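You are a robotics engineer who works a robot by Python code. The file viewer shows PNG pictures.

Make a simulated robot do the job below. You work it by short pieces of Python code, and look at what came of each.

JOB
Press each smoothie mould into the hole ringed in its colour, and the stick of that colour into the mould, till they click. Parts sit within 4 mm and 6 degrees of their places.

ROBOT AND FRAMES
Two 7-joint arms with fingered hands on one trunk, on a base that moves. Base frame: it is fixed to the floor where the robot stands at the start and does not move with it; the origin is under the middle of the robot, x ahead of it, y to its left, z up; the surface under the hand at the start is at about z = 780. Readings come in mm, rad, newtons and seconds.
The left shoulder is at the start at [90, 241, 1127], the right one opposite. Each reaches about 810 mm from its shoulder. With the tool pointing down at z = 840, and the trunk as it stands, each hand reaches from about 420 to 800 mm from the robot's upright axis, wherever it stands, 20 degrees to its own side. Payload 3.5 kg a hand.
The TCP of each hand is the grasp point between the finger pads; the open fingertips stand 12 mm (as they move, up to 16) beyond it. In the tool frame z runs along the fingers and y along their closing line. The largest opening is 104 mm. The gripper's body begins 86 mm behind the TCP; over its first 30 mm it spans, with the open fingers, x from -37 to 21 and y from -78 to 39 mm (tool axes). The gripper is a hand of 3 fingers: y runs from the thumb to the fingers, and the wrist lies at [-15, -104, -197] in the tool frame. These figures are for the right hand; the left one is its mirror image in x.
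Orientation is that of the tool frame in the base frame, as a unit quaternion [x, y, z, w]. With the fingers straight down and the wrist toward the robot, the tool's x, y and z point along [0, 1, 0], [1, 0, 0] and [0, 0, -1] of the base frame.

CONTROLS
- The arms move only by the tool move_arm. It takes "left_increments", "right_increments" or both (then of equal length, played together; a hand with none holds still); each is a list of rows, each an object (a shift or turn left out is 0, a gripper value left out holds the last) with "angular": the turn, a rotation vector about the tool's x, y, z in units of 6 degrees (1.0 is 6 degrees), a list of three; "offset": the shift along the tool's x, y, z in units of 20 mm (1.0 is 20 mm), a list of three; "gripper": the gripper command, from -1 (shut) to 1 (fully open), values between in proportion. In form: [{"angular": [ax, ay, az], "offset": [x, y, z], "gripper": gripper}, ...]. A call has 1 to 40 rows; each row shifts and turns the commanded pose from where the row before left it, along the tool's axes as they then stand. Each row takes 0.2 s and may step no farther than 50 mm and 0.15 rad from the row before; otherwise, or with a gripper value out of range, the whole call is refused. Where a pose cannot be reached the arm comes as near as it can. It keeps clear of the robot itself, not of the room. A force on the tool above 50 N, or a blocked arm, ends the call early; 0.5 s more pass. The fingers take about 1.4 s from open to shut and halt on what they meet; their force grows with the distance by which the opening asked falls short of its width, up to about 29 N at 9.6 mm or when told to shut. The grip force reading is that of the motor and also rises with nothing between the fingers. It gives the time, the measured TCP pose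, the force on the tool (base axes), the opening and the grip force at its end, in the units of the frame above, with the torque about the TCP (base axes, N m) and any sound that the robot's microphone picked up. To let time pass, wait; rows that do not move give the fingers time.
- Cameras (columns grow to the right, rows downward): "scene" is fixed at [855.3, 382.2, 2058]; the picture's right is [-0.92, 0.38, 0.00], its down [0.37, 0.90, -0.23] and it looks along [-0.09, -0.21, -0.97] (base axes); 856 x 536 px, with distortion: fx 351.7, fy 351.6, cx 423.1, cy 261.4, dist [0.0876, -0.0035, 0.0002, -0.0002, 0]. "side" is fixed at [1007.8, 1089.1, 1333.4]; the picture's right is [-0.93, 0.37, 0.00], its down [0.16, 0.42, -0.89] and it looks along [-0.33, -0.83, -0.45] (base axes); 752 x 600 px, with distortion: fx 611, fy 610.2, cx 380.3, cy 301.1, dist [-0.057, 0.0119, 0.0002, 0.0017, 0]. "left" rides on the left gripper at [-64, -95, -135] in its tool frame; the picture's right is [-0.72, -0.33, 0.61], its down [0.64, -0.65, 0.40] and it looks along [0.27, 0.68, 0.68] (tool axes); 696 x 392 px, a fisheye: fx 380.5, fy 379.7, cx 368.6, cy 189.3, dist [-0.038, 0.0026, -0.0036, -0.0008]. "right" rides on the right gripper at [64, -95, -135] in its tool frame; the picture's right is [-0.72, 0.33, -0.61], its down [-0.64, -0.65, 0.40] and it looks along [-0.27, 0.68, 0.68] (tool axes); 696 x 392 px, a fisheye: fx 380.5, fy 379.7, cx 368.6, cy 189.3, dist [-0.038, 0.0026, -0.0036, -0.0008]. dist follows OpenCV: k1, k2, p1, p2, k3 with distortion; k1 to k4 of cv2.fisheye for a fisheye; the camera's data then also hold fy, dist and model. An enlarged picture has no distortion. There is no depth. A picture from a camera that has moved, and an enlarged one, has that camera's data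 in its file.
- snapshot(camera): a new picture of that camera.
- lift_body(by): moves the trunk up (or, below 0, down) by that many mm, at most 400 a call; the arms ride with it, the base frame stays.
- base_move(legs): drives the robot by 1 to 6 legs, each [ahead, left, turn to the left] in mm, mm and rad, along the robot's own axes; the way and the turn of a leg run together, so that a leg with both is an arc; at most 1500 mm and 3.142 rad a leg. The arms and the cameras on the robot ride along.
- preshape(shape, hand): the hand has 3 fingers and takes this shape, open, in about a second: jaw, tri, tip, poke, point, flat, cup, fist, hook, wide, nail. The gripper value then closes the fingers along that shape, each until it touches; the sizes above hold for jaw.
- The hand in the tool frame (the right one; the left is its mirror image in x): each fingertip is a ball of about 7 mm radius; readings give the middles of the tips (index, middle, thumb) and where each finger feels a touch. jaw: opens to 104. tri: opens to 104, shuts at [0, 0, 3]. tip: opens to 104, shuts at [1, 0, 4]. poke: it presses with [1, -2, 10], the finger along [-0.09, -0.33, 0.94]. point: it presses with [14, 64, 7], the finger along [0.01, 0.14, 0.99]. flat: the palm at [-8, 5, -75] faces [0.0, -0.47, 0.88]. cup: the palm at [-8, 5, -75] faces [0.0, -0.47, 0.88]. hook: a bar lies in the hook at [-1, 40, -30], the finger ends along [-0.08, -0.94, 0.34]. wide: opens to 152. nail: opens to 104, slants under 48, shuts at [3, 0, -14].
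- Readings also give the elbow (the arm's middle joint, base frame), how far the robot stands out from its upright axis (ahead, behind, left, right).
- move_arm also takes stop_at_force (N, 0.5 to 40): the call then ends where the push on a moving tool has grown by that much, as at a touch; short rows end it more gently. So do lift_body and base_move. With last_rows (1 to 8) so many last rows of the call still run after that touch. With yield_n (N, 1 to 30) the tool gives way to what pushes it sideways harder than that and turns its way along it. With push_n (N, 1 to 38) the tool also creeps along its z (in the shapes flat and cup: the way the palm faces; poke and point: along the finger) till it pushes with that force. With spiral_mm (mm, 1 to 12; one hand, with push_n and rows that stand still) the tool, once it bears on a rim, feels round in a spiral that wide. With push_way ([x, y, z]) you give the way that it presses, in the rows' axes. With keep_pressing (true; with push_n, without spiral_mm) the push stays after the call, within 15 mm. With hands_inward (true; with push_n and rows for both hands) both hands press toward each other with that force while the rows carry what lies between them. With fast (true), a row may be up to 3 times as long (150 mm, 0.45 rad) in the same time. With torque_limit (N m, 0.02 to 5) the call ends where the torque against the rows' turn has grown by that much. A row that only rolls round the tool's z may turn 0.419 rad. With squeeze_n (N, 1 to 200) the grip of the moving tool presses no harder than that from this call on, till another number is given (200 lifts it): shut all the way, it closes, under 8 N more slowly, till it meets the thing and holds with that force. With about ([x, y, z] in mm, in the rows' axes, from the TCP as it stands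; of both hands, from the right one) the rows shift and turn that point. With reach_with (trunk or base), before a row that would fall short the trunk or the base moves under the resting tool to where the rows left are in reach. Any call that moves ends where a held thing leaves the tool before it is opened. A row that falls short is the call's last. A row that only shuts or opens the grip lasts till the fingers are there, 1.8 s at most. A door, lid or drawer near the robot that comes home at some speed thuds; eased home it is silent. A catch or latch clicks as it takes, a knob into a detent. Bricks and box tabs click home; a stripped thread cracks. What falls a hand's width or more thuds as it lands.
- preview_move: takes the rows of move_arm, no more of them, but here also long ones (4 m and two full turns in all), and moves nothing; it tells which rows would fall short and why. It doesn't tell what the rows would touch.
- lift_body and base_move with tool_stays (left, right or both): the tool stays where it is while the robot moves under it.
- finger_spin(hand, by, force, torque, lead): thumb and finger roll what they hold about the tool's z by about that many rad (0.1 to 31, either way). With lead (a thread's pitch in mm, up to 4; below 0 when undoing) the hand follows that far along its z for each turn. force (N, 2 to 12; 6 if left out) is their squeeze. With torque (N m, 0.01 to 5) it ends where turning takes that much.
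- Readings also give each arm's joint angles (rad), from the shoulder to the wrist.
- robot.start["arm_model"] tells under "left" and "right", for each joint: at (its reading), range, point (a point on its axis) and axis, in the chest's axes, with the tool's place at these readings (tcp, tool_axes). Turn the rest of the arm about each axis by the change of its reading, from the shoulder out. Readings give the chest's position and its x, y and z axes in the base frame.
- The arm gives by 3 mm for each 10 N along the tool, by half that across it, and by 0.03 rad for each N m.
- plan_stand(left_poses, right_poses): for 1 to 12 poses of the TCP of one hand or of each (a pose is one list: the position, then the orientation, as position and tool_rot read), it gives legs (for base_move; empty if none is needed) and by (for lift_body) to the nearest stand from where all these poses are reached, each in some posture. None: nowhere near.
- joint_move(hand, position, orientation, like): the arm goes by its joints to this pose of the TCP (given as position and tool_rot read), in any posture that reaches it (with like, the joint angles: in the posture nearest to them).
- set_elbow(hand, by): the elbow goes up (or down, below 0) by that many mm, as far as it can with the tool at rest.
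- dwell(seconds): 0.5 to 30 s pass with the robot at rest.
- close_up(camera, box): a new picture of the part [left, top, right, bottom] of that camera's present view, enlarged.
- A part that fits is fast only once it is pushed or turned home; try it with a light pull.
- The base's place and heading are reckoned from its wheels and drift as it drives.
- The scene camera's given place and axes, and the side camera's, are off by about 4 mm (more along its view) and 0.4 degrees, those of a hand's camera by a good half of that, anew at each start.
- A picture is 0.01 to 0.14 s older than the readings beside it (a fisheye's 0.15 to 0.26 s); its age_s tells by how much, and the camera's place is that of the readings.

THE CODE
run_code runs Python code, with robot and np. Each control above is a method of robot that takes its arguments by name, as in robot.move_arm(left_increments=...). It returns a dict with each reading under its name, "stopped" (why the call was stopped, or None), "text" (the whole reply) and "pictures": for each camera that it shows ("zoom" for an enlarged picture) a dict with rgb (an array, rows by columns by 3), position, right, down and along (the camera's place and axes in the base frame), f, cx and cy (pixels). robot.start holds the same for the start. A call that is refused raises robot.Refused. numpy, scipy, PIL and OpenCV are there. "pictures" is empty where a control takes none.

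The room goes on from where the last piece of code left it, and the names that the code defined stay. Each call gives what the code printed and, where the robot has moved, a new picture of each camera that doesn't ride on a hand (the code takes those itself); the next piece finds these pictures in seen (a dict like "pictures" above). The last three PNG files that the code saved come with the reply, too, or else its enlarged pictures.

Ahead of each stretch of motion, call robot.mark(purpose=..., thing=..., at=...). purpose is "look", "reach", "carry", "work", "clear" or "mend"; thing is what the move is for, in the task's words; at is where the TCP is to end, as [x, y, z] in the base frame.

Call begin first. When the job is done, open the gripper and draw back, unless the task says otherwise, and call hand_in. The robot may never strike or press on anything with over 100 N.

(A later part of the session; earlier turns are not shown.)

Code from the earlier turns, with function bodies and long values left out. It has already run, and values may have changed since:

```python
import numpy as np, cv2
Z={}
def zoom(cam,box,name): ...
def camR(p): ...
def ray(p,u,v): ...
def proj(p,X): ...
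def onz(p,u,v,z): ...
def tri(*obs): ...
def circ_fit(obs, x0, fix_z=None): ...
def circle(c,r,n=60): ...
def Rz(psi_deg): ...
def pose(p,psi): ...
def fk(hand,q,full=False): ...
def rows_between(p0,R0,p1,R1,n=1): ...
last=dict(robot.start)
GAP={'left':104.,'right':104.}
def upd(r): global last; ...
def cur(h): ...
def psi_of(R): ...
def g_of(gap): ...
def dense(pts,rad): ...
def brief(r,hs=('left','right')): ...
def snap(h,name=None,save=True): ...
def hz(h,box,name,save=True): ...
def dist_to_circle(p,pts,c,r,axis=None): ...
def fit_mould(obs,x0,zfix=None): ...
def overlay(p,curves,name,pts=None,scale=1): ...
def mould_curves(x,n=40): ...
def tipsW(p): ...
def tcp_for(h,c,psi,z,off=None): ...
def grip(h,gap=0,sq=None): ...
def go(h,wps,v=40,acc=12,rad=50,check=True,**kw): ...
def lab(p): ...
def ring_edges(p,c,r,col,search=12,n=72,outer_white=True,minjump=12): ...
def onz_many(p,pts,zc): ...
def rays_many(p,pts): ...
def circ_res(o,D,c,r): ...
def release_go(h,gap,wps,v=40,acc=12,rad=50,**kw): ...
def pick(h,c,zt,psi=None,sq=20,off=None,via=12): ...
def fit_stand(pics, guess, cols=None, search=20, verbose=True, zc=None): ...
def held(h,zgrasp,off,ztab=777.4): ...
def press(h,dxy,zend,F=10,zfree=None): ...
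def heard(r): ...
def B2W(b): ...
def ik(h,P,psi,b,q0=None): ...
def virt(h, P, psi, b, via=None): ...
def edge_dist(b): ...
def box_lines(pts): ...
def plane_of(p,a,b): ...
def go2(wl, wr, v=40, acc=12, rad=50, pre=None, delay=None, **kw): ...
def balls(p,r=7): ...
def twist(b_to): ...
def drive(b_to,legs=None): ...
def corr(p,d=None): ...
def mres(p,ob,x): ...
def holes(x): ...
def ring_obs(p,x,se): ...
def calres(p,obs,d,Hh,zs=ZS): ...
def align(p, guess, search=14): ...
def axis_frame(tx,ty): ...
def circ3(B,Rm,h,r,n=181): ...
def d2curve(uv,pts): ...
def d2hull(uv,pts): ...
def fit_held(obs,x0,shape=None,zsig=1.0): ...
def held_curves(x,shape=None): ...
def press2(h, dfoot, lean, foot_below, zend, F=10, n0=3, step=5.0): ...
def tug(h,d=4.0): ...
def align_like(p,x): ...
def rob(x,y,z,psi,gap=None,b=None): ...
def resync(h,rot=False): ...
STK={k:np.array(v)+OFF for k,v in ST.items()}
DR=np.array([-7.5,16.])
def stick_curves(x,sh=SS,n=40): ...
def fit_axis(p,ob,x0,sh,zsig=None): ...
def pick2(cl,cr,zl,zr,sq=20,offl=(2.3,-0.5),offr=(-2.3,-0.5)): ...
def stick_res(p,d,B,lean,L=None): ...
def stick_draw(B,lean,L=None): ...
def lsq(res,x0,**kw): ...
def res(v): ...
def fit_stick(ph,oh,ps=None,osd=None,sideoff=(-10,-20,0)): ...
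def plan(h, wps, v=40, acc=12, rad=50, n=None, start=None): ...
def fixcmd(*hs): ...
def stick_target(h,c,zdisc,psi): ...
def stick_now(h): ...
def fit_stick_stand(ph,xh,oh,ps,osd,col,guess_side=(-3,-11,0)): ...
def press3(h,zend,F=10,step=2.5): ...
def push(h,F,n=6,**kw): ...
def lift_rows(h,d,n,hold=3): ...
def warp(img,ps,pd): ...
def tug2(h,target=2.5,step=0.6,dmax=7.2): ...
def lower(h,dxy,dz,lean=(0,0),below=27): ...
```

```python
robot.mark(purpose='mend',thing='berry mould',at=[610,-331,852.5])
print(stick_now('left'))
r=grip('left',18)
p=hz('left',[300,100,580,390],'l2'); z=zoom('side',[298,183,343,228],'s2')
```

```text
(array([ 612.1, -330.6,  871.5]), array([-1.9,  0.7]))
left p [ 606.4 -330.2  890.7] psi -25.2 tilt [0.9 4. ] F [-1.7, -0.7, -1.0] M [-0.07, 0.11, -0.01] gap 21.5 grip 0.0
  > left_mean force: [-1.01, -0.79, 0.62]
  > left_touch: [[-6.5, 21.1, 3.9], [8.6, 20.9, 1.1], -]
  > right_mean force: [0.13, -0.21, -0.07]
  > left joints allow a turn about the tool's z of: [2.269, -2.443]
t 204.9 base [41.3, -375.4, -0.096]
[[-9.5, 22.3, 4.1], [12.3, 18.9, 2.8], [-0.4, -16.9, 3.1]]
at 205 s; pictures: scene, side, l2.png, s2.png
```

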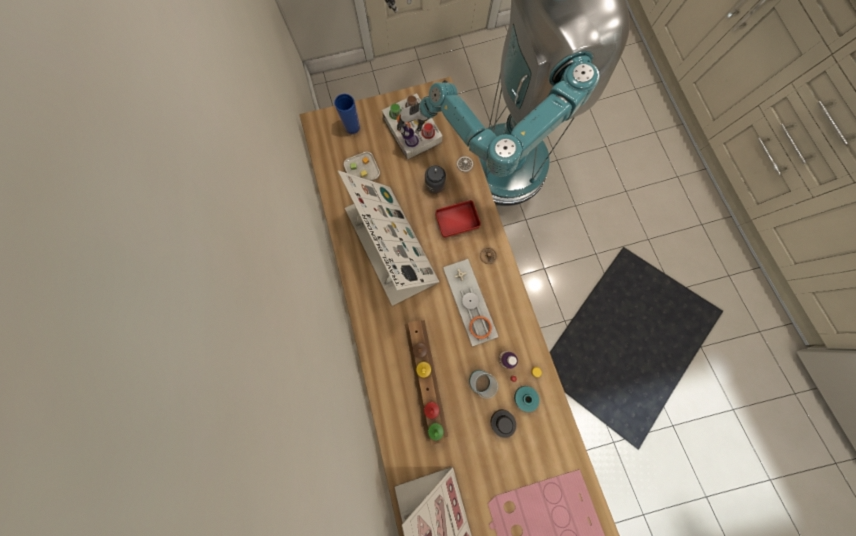

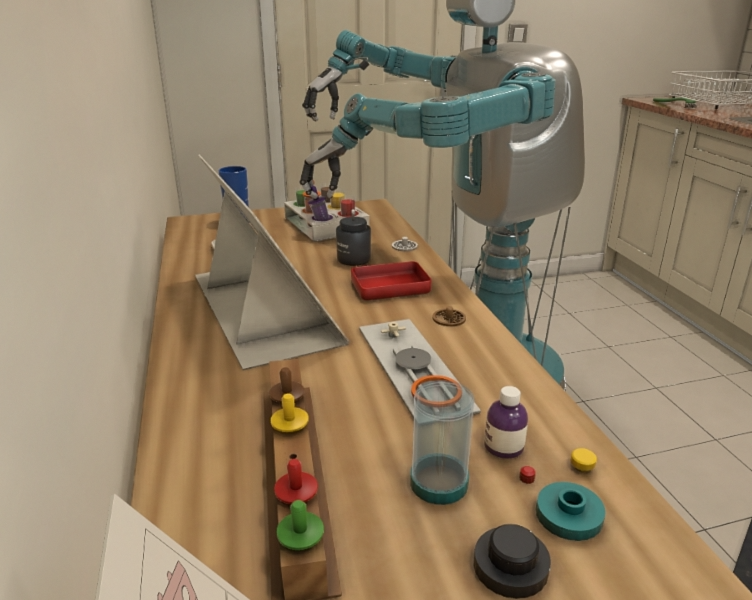

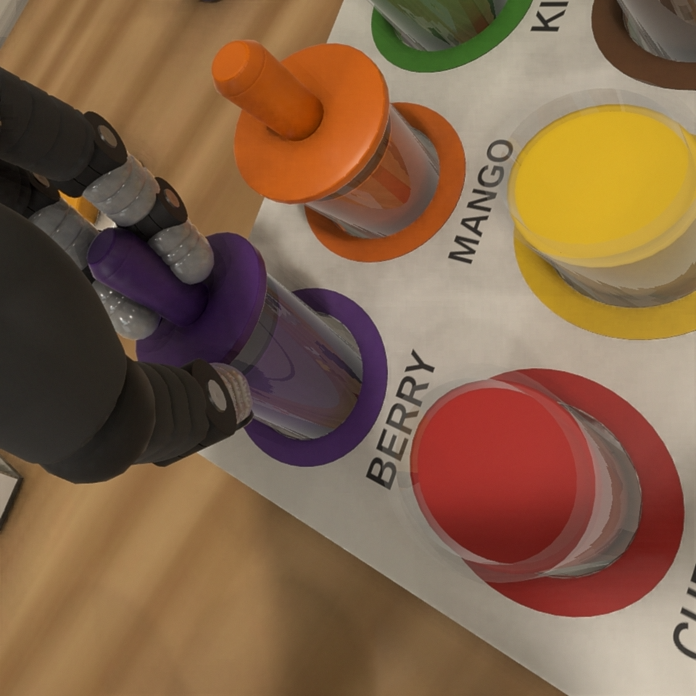

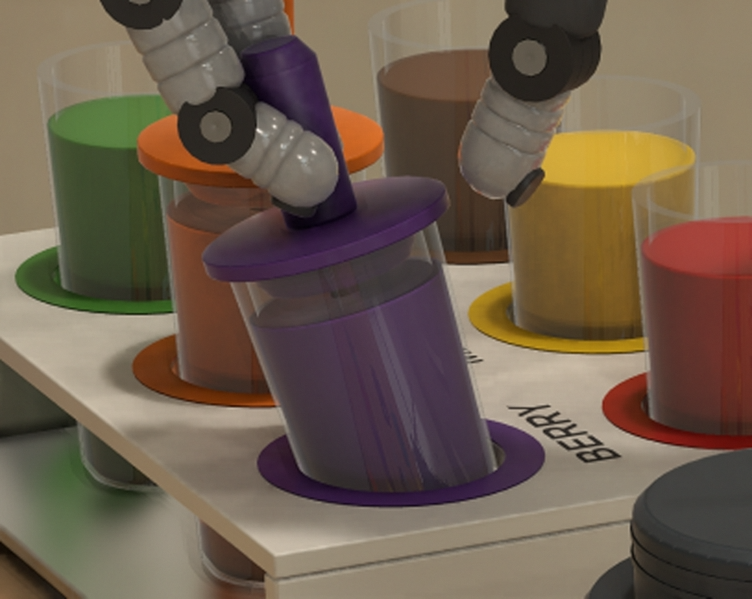

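```python
r=grip('left',30)
p=hz('left',[300,100,580,390],'l2'); z=zoom('side',[290,175,350,235],'s2')
```

```text
left p [ 606.1 -330.1  890.6] psi -25.2 tilt [1.  3.8] F [-2.9, 0.1, -0.4] M [-0.06, 0.13, 0.02] gap 31.6 grip 0.1
  > left_mean force: [-2.19, -1.06, -1.1]
  > left_touch: [[-5.1, 24.0, 4.2], [9.1, 23.6, 1.6], -]
  > right_mean force: [0.04, 0.2, -0.12]
  > left joints allow a turn about the tool's z of: [2.269, -2.443]
t 205.9 base [41.3, -375.4, -0.096]
[[-8.0, 24.0, 4.1], [12.0, 21.9, 3.1], [0.2, -22.3, 3.2]]
at 206 s; pictures: scene, side, l2.png, s2.png
```

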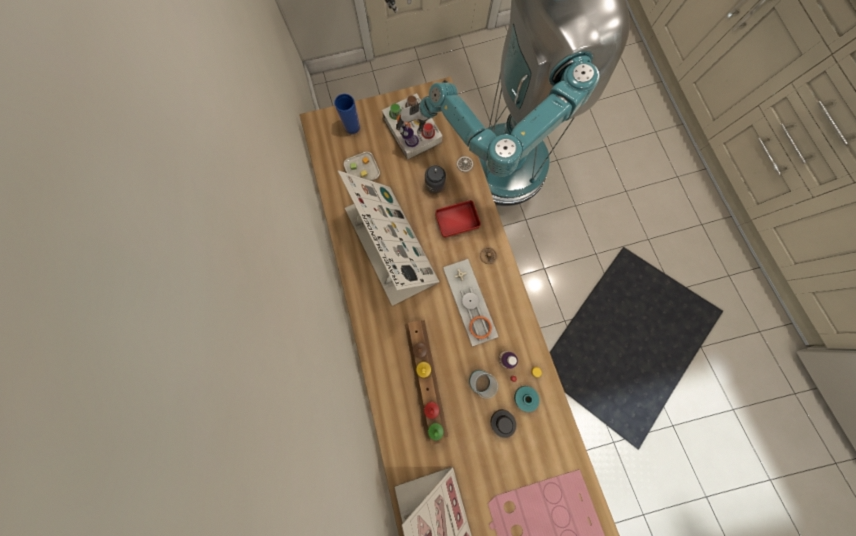

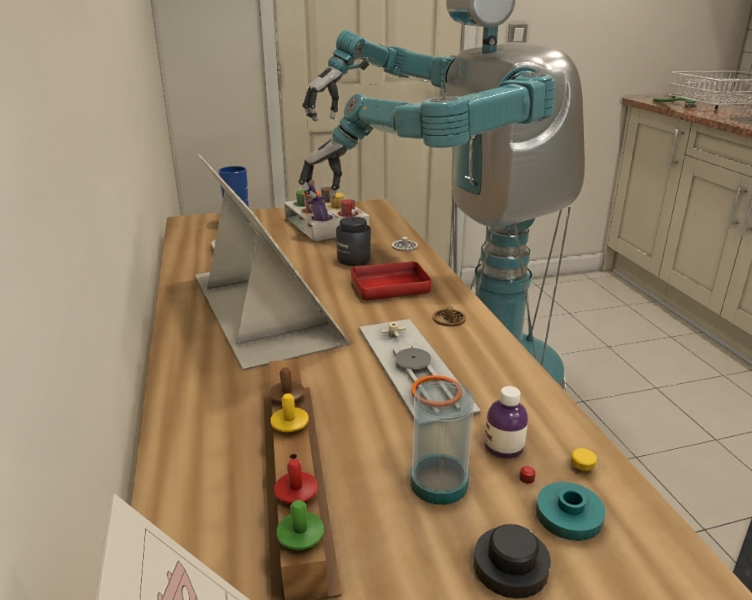

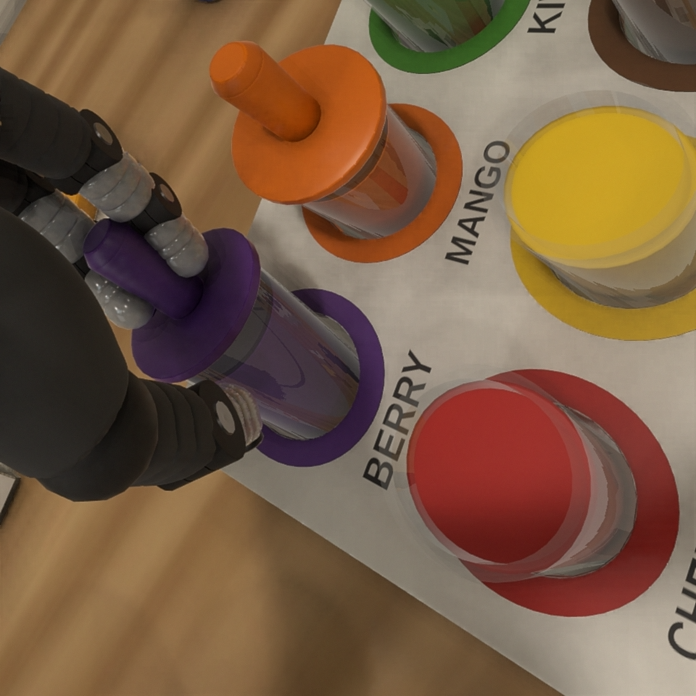

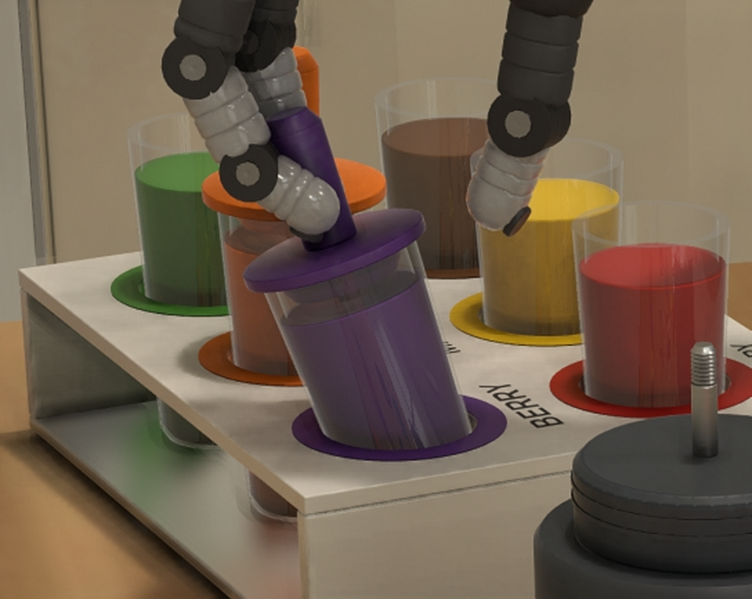

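```python
r=grip('left',46)
p=hz('left',[300,100,580,390],'l2'); z=zoom('side',[290,175,350,235],'s2')
```

```text
left p [ 605.6 -330.   890.9] psi -25.1 tilt [0.7 4. ] F [-4.7, 0.5, -1.0] M [0.07, 0.25, 0.02] gap 47.0 grip 0.0
  > left_mean force: [-4.01, 0.09, -0.5]
  > left_touch: [[-4.9, 30.7, 4.3], [10.5, 32.2, 2.1], -]
  > right_mean force: [-0.18, -0.14, 0.13]
  > left joints allow a turn about the tool's z of: [2.269, -2.443]
t 207.0 base [41.3, -375.4, -0.096]
[[-8.1, 31.4, 4.5], [11.3, 31.6, 3.1], [0.5, -31.5, 2.6]]
at 207 s; pictures: scene, side, l2.png, s2.png
```

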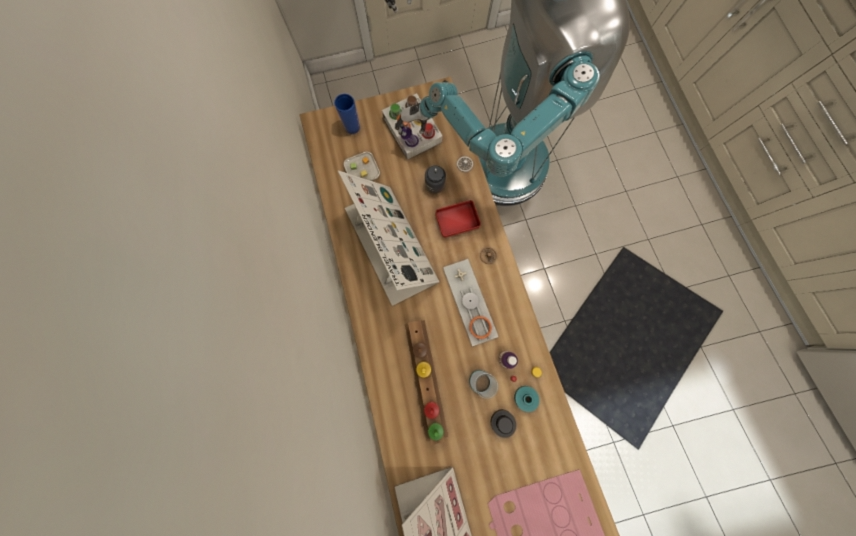

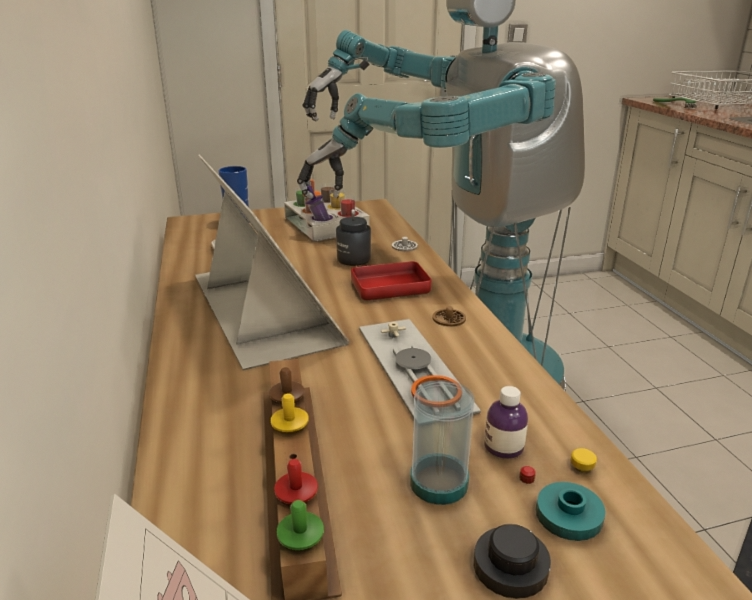

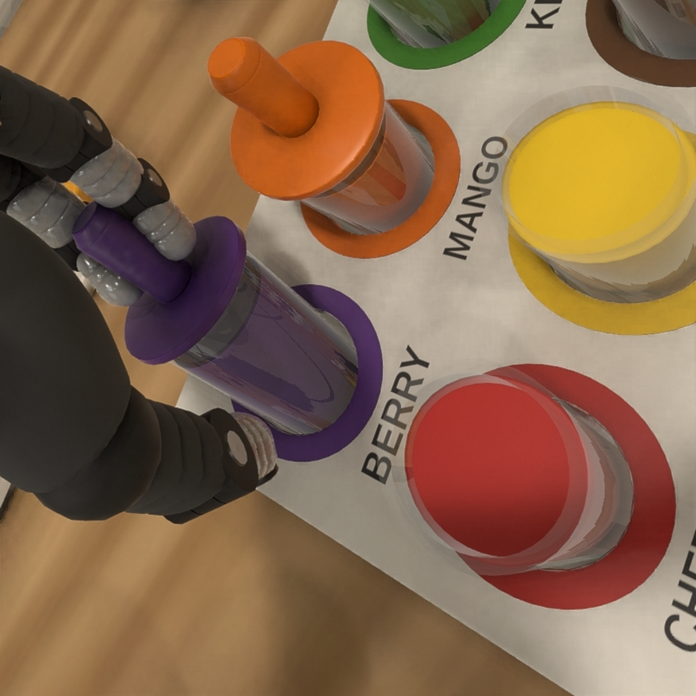

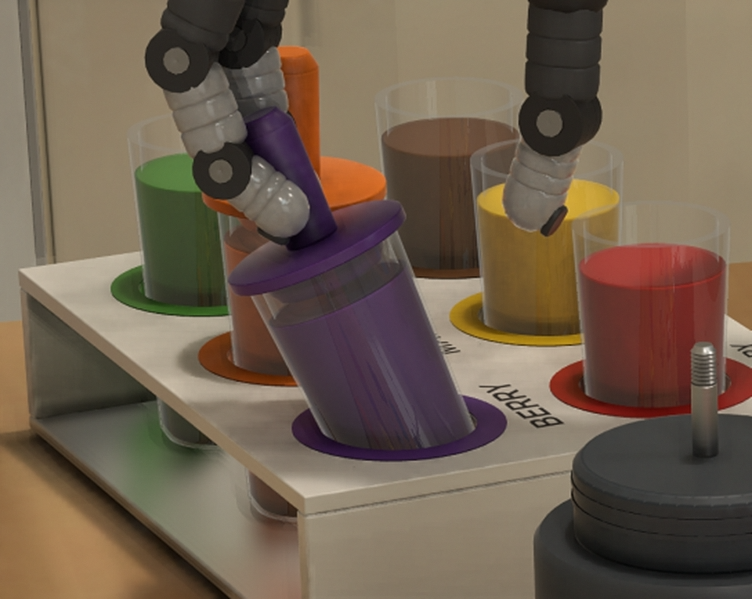

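```python
r=grip('left',58)
p=hz('left',[300,100,580,390],'l2'); z=zoom('side',[290,175,350,235],'s2')
```

```text
left p [ 602.3 -329.8  891.1] psi -24.9 tilt [0.3 4.4] F [-9.1, 3.0, 2.4] M [0.12, 0.13, 0.02] gap 56.9 grip 0.1
  > left_mean force: [-7.0, 1.61, 2.41]
  > left_touch: [[-4.6, 34.4, 4.3], [6.5, 37.6, 5.0], -]
  > right_mean force: [-0.21, 0.12, -0.44]
  > left joints allow a turn about the tool's z of: [2.269, -2.443]
t 208.7 base [41.3, -375.4, -0.096]
[[-8.1, 33.8, 4.5], [11.6, 36.6, 3.9], [0.2, -36.3, 3.3]]
at 209 s; pictures: scene, side, l2.png, s2.png
```

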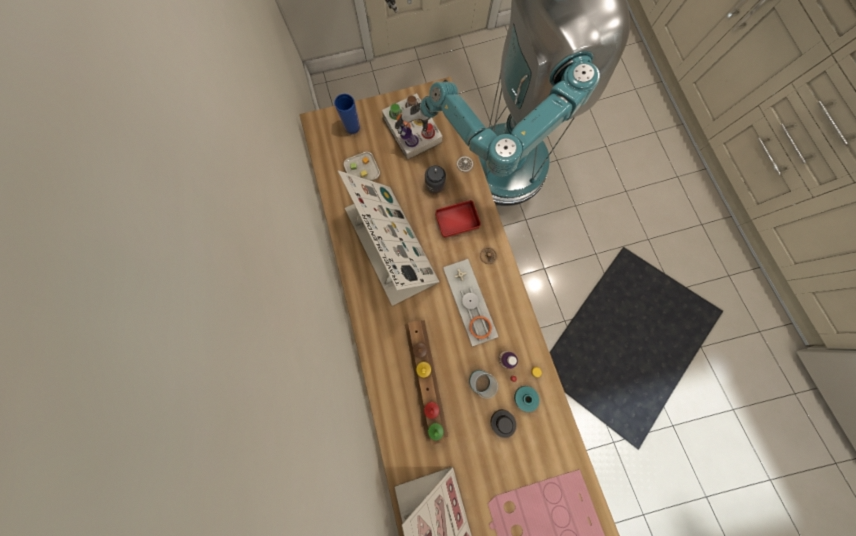

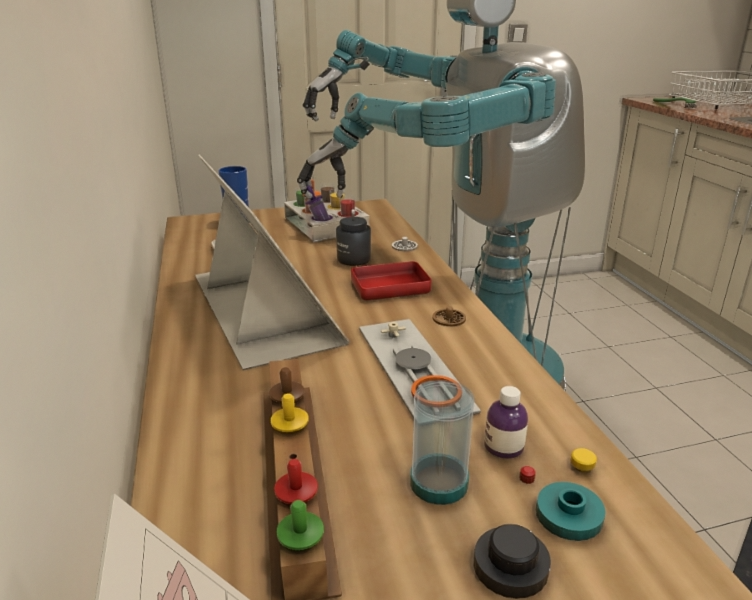

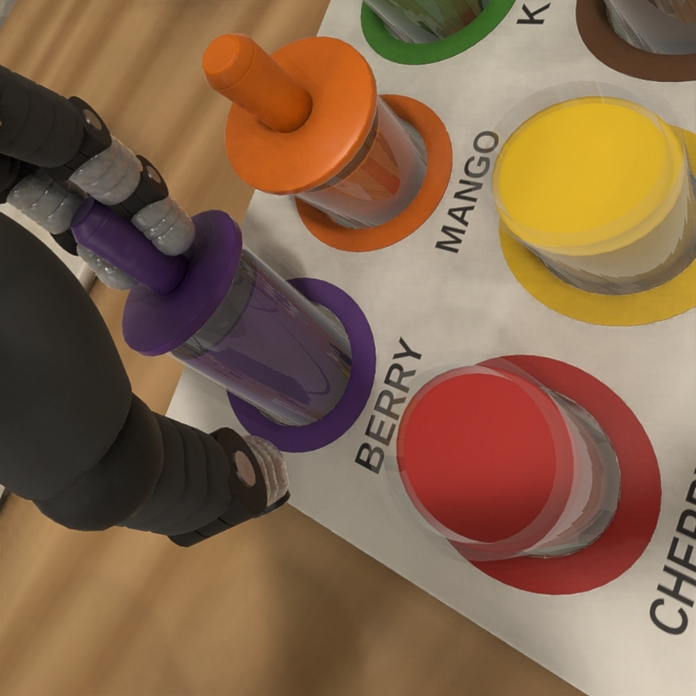

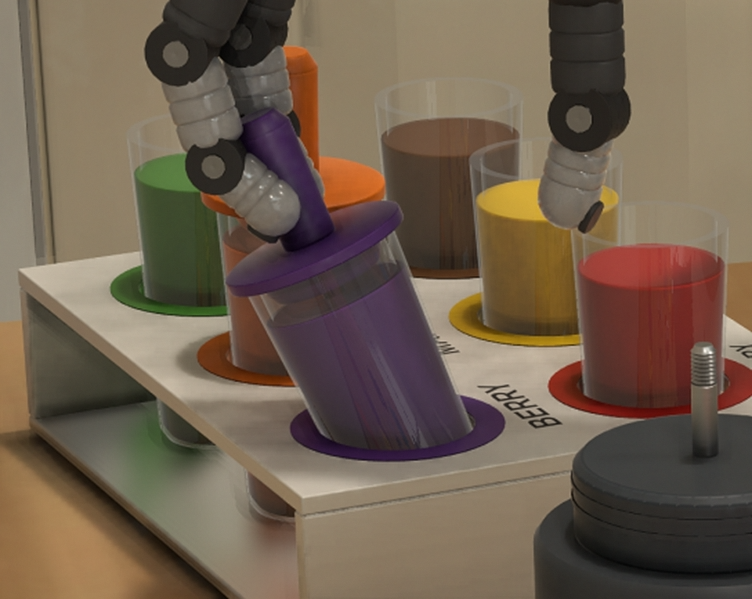

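```python
p=hz('left',[310,165,410,265],'l2'); z=zoom('side',[300,178,330,208],'s2'); z=zoom('scene',[390,110,435,155],'s3'); print(last['left_touch'],last['left_fingertips'])
```

```text
[[-4.6, 34.4, 4.3], [6.5, 37.6, 5.0], None] [[-8.1, 33.8, 4.5], [11.6, 36.6, 3.9], [0.2, -36.3, 3.3]]
at 209 s; pictures: l2.png, s2.png, s3.png
```

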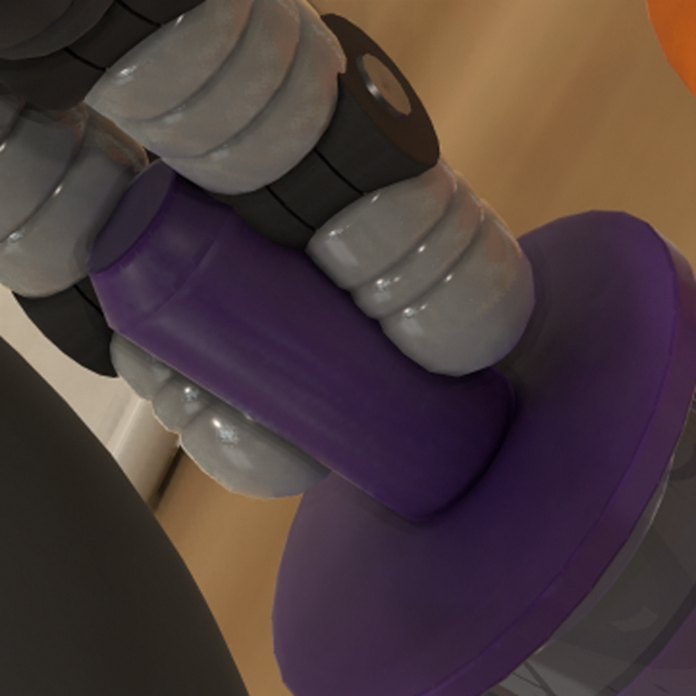

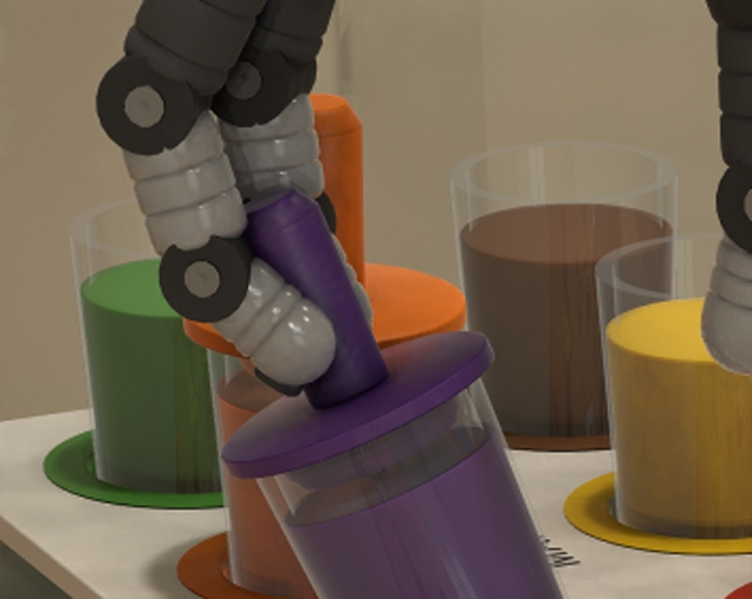

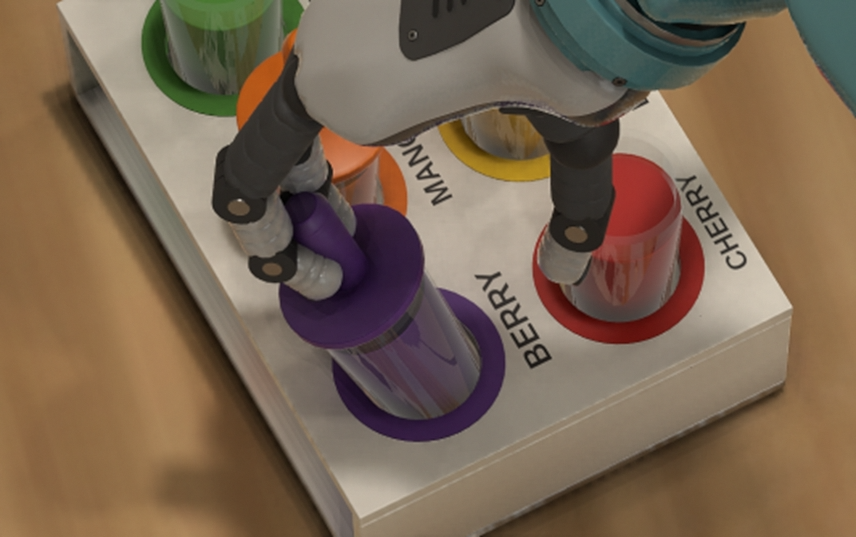

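```python
r=push('left',11,n=6)
print(last['left_touch'])
z=zoom('side',[290,175,350,235],'s2')
```

```text
left p [ 606.3 -328.2  869.6] psi -25.1 tilt [0.7 4.4] F [0.0, -0.2, -0.4] M [-0.02, -0.03, -0.01] gap 58.5 grip 0.0
  > left_mean force: [-1.52, 0.49, 0.61]
  > right_mean force: [-0.01, -0.12, -0.07]
  > left joints allow a turn about the tool's z of: [2.269, -2.443]
t 210.5 base [41.3, -375.4, -0.096]
[[-5.4, 36.5, 3.9], [11.8, 37.6, 3.7], [0.2, -36.3, 3.3]]
[[-4.6, 34.4, 4.3], [6.5, 37.6, 5.0], None]
at 211 s; pictures: scene, side, s2.png
```

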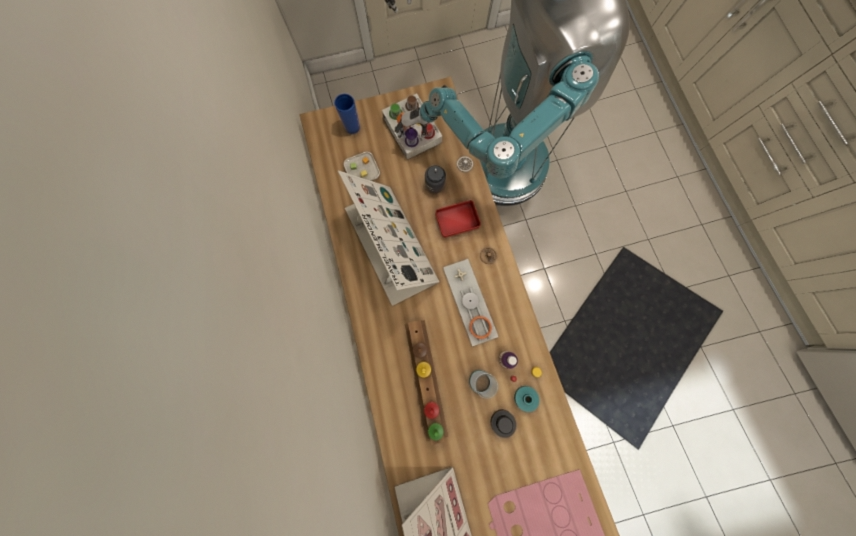

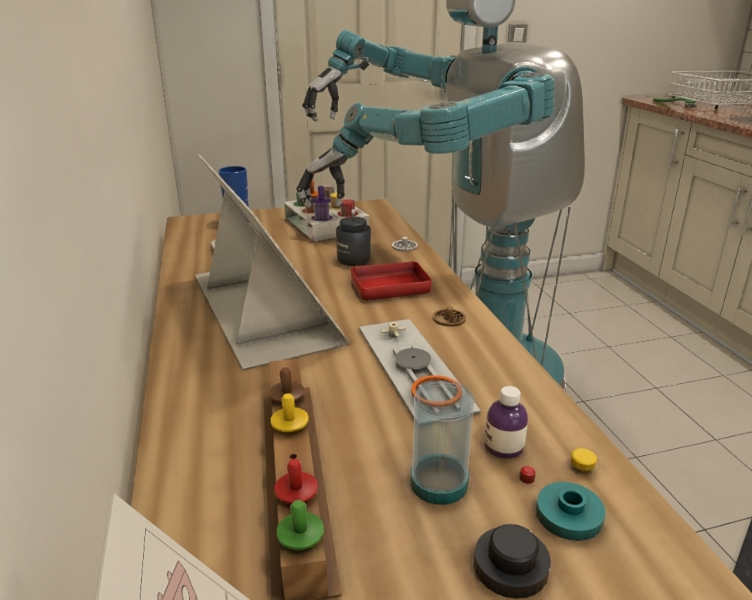

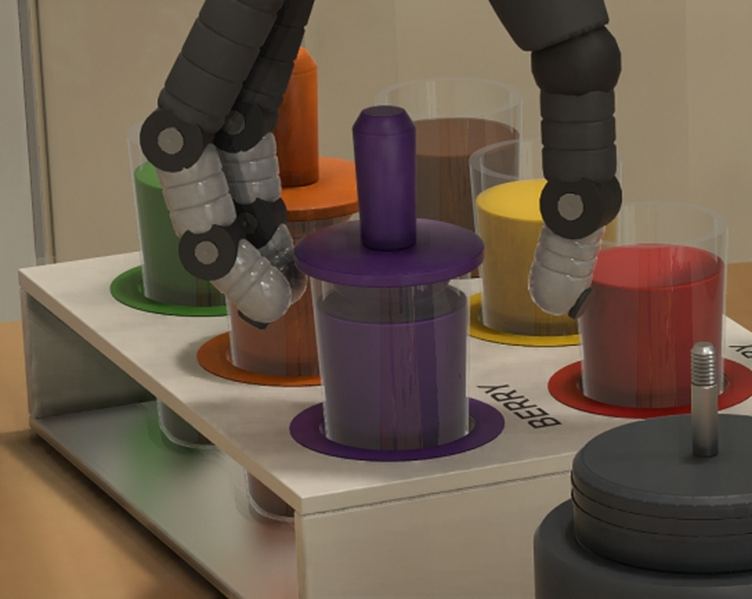

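```python
p=corr(hz('left',[300,100,580,390],'l2',save=False))
x,Hh=fit_stand([p],(8,8,0.027),search=16,zc=0.05)
print(Hh['purple'], cur('left')[0])
overlay(p,[circle((*Hh[c],x[3]),27.8) for c in Hh]+[circle((*Hh['purple'],x[3]+46.1),23.9)],'o1')
ps=zoom('side',[275,160,365,245],'s1'); xs,_=fit_stand([ps],(-3,-11,0),search=14,zc=0.15)
xs0,_=fit_stand([Z['s0']],(-3,-11,0),search=14,zc=0.15)
```

```text
stand fit [12.003, 8.221, 0.025, 826.873] {'brown': 9, 'yellow': 27, 'red': 50, 'orange': 51, 'purple': 38, 'green': 19} med res 0.07
[ 614.4 -328.7] [ 606.3 -328.2  869.6]
stand fit [-3.455, -12.423, -0.008, 824.342] {'yellow': 18, 'red': 45, 'orange': 24, 'purple': 47, 'green': 30} med res 0.14
stand fit [-4.061, -13.286, -0.004, 824.073] {'yellow': 17, 'red': 46, 'orange': 28, 'purple': 52, 'green': 30} med res 0.13
at 211 s; pictures: o1.png, s1.png
```

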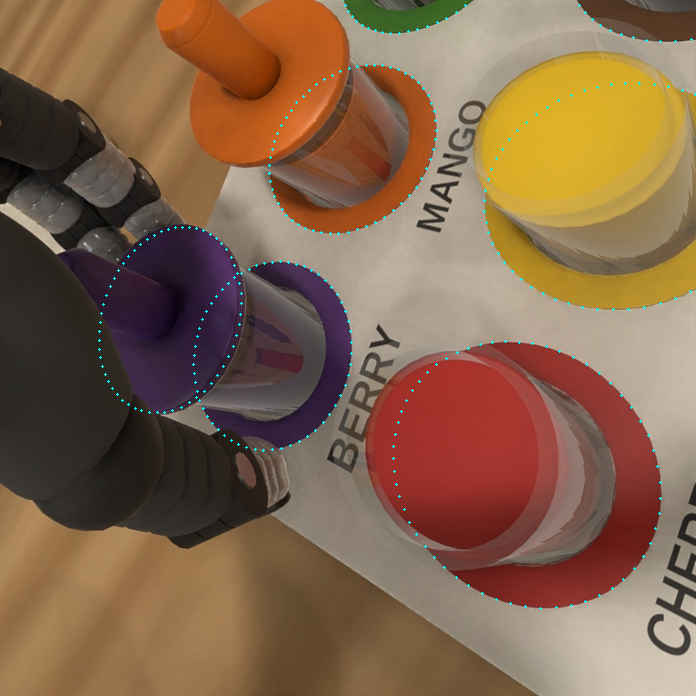

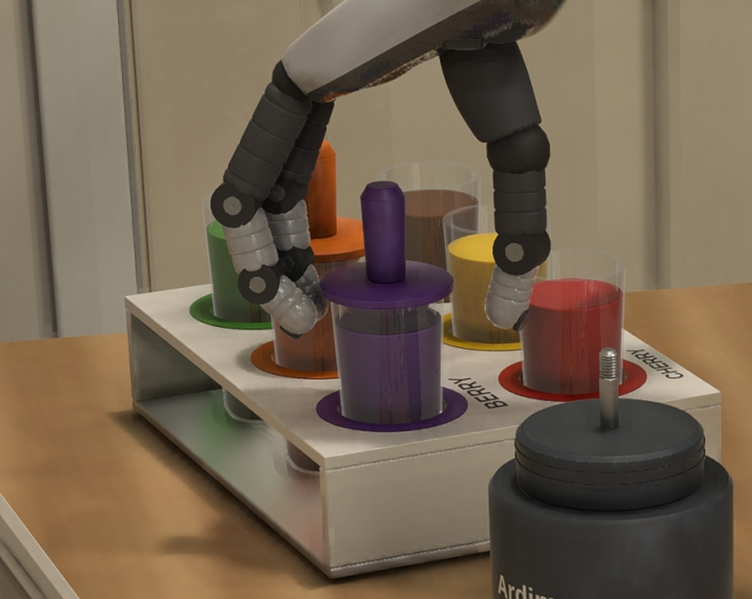

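```python
resync('left',True); GAP['left']=58
g=tcp_for('left',(614.0,-328.7),-25,852.5,(2.2,-2)); print(g)
robot.mark(purpose='mend',thing='berry mould',at=[g[0],g[1],g[2]])
r=go('left',[(g[0]-1,g[1],862,-25),g],v=15,acc=6,rad=8)
if not r['stopped'] and np.linalg.norm(last['left_wrist_force'])<3:
    r=grip('left',0,18); print(last['left_touch'])
z=zoom('side',[290,175,350,235],'s2')
```

```text
(614.8828553982438, -331.539113654962, 852.5, -25)
left p [ 615.  -332.   851.7] psi -24.7 tilt [ 0.1 -0.1] F [0.4, 0.0, 0.2] M [0.01, 0.0, 0.01] gap 58.6 grip 0.1
  > left joints allow a turn about the tool's z of: [2.094, -2.443]
t 211.8 base [41.3, -375.4, -0.096]
left p [ 615.2 -332.   852. ] psi -24.7 tilt [ 0.1 -0.1] F [0.9, -0.2, 0.2] M [0.01, -0.04, -0.01] gap 30.6 grip 9.7
  > left_mean force: [0.03, -0.13, -0.04]
  > left_touch: [-, [8.2, 13.0, 3.9], [0.6, -23.6, 3.8]]
  > right_mean force: [-0.08, -0.24, -0.07]
  > left joints allow a turn about the tool's z of: [2.094, -2.443]
t 213.4 base [41.3, -375.4, -0.096]
[[-5.6, 22.1, 3.5], [11.2, 18.3, 5.3], [-0.2, -29.9, 2.8]]
[None, [8.2, 13.0, 3.9], [0.6, -23.6, 3.8]]
at 213 s; pictures: scene, side, s2.png
```

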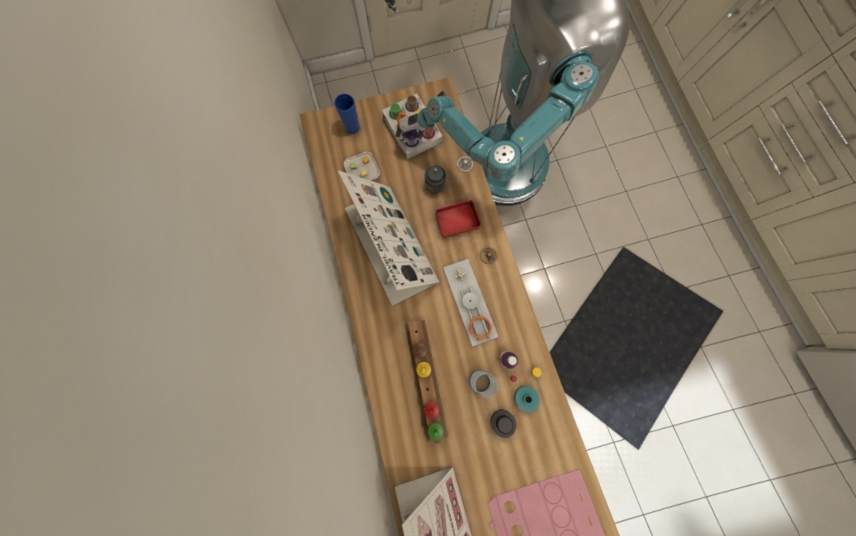

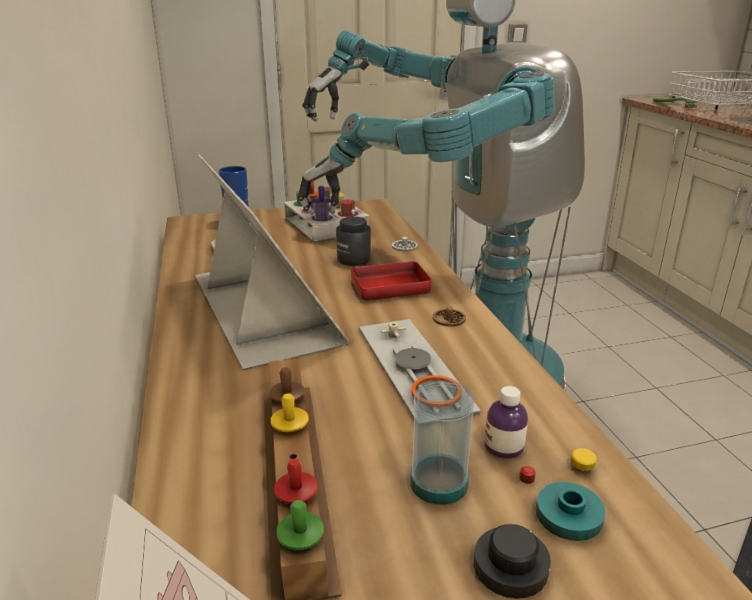

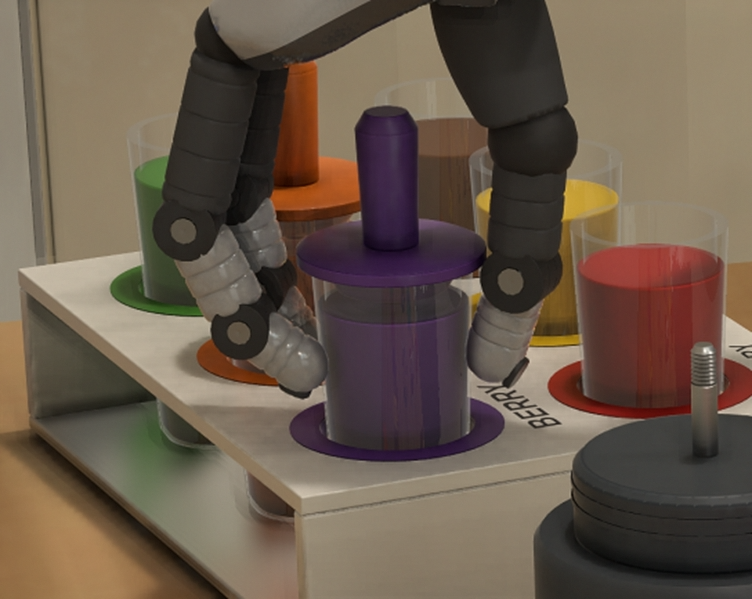

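```python
robot.mark(purpose='work',thing='berry mould',at=[615,-332,849])
r=press3('left',838,12,step=5.); print(heard(r),last['left_fingertips'])
z=zoom('side',[290,175,350,235],'s2')
```

```text
STOPPED: stopped in row 3 (left hand): the force on the tool changed by as much as was asked; the commanded pose now lies on the row's line, as far along as the tool got
left p [ 615.7 -333.3  851.1] psi -24.7 tilt [ 0.2 -0. ] F [-3.0, 1.1, 3.0] M [-0.03, -0.05, 0.05] gap 28.0 grip 17.6
  > left_touch: [[-5.2, 15.0, 4.6], [9.1, 12.6, 3.7], [-0.5, -21.7, 2.0]]
  > left joints allow a turn about the tool's z of: [2.094, -2.443]
  > heard: snap
  > stopped in row 3 (left hand): the force on the tool changed by as much as was asked; the commanded pose now lies on the row's line, as far along as the tool got
t 214.7 base [41.3, -375.4, -0.096]
['heard: snap'] [[-6.8, 19.4, 3.8], [12.2, 17.5, 3.4], [0.1, -27.6, 3.0]]
at 215 s; pictures: scene, side, s2.png
```

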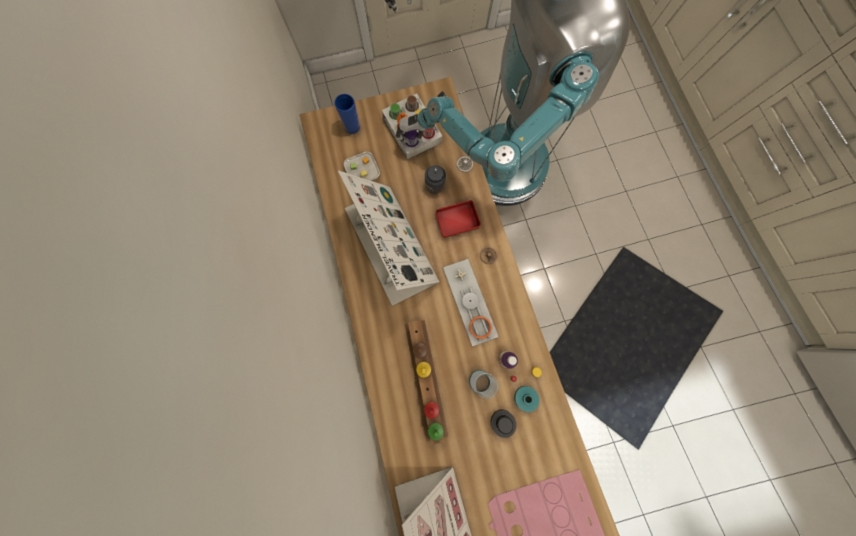

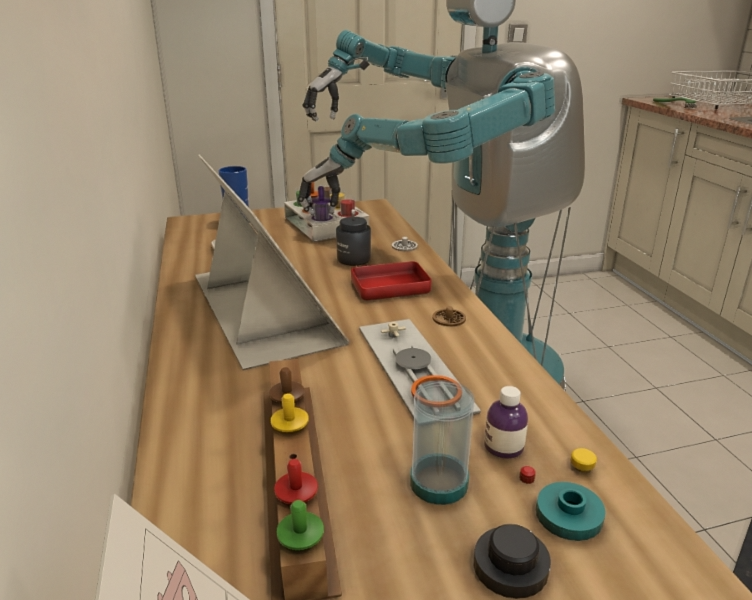

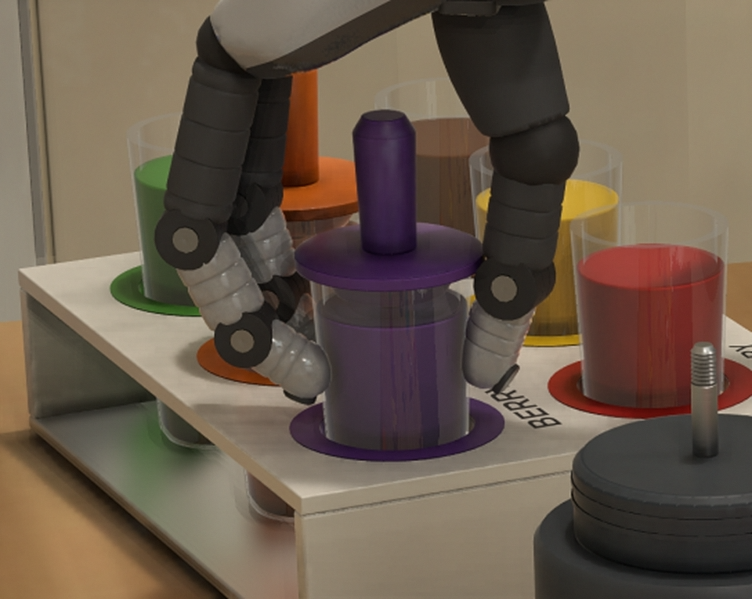

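```python
r=tug2('left',2.0); print(heard(r))
z=zoom('side',[290,175,350,235],'s2')
```

```text
STOPPED: stopped in row 12 (left hand): the force on the tool changed by as much as was asked; the commanded pose now lies on the row's line, as far along as the tool got
left p [ 615.6 -332.2  850. ] psi -24.7 tilt [ 0.2 -0. ] F [-1.6, -0.8, 0.6] M [-0.02, -0.07, 0.0] gap 27.7 grip 17.6
  > left_touch: [[-4.9, 15.1, 4.0], [7.6, 14.5, 4.0], [-0.3, -21.8, 2.0]]
  > left joints allow a turn about the tool's z of: [2.094, -2.443]
  > stopped in row 12 (left hand): the force on the tool changed by as much as was asked; the commanded pose now lies on the row's line, as far along as the tool got
t 217.6 base [41.3, -375.4, -0.096]
rose -1.1
[]
at 218 s; pictures: scene, side, s2.png
```

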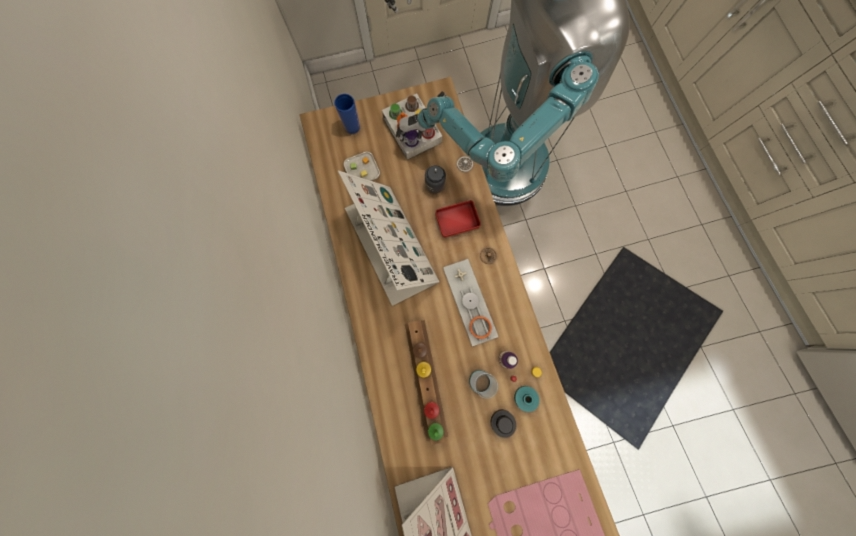

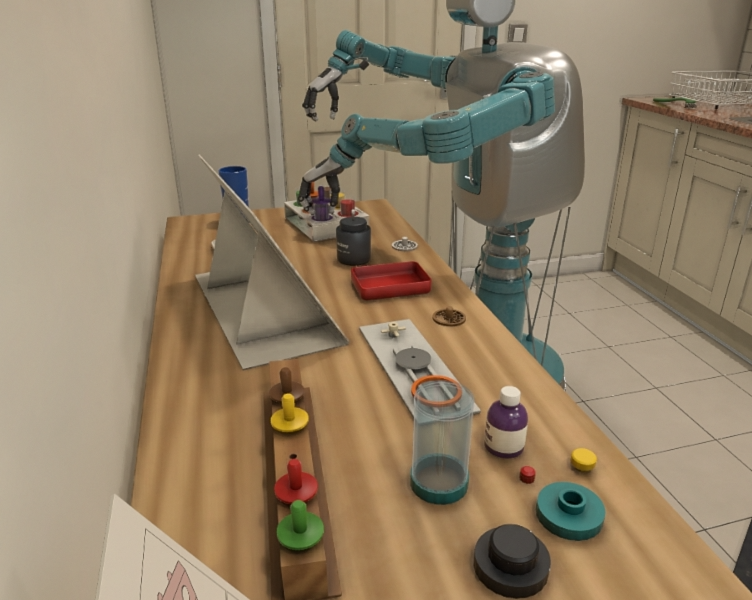

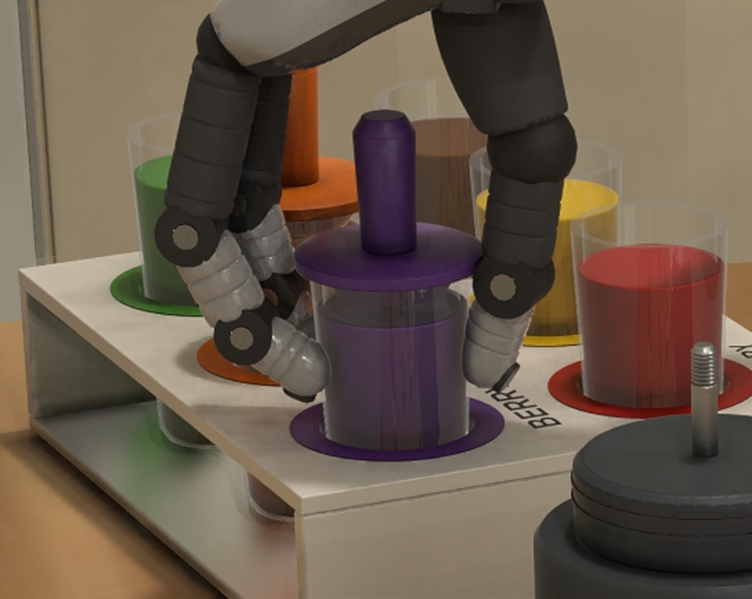

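```python
resync('left',True)
p0=cur('left')[0]; T=rob(500,210,1012,-18,44); print(T)
robot.mark(purpose='clear',thing='berry mould',at=list(T[:3]))
r=release_go('left',64,[(p0[0]-1,p0[1],945,-25,64),T],v=45,acc=12,rad=30); fixcmd('left'); print(heard(r))
z=zoom('side',[290,175,350,235],'s2')
for b,cr,cl in (((172,419,-0.108),'brown','red'),((179,480,-0.108),'yellow','green')):
    print(b,edge_dist(b),ik('right',(*STK[cr],866),12,b),ik('left',(*STK[cl],866),-22,b))
print(edge_dist(last['robot x, y, heading']), STK, DR if 'DR' in globals() else None)
```

```text
(np.float64(559.1268174343992), np.float64(-214.29324301643527), np.float64(1012.0), np.float64(-23.500394833255903), 44)
left p [ 558.6 -212.5 1014.1] psi -23.6 tilt [-0.3 -0.2] F [-0.3, -1.2, 0.4] M [0.01, 0.03, -0.03] gap 43.4 grip 0.0
  > left joints allow a turn about the tool's z of: [3.316, -2.618]
t 221.1 base [41.3, -375.4, -0.096]
[]
(172, 419, -0.108) 273.3595139409427 (0.0, [1.54, -0.25, -1.14, 0.46, 0.79, -0.98, 0.42], array([ 527.,  240., 1075.])) (0.0, [1.39, 0.51, -1.0, 1.02, 1.01, -1.06, 0.12], array([ 562.,  746., 1039.]))
(179, 480, -0.108) 272.95897304717795 (0.1, [1.57, -0.31, -1.12, 0.33, 0.81, -0.94, 0.36], array([ 532.,  316., 1084.])) (0.0, [1.4, 0.49, -0.99, 0.98, 1.02, -1.06, 0.1], array([ 572.,  801., 1041.]))
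317.88585884307435 {'orange': array([863.8, 342.2]), 'brown': array([875.9, 402.7]), 'yellow': array([887.1, 463.2]), 'purple': array([898.8, 523.6]), 'red': array([910.6, 584.3]), 'green': array([922.3, 645.6])} [-7.5 16. ]
at 221 s; pictures: scene, side, s2.png
```

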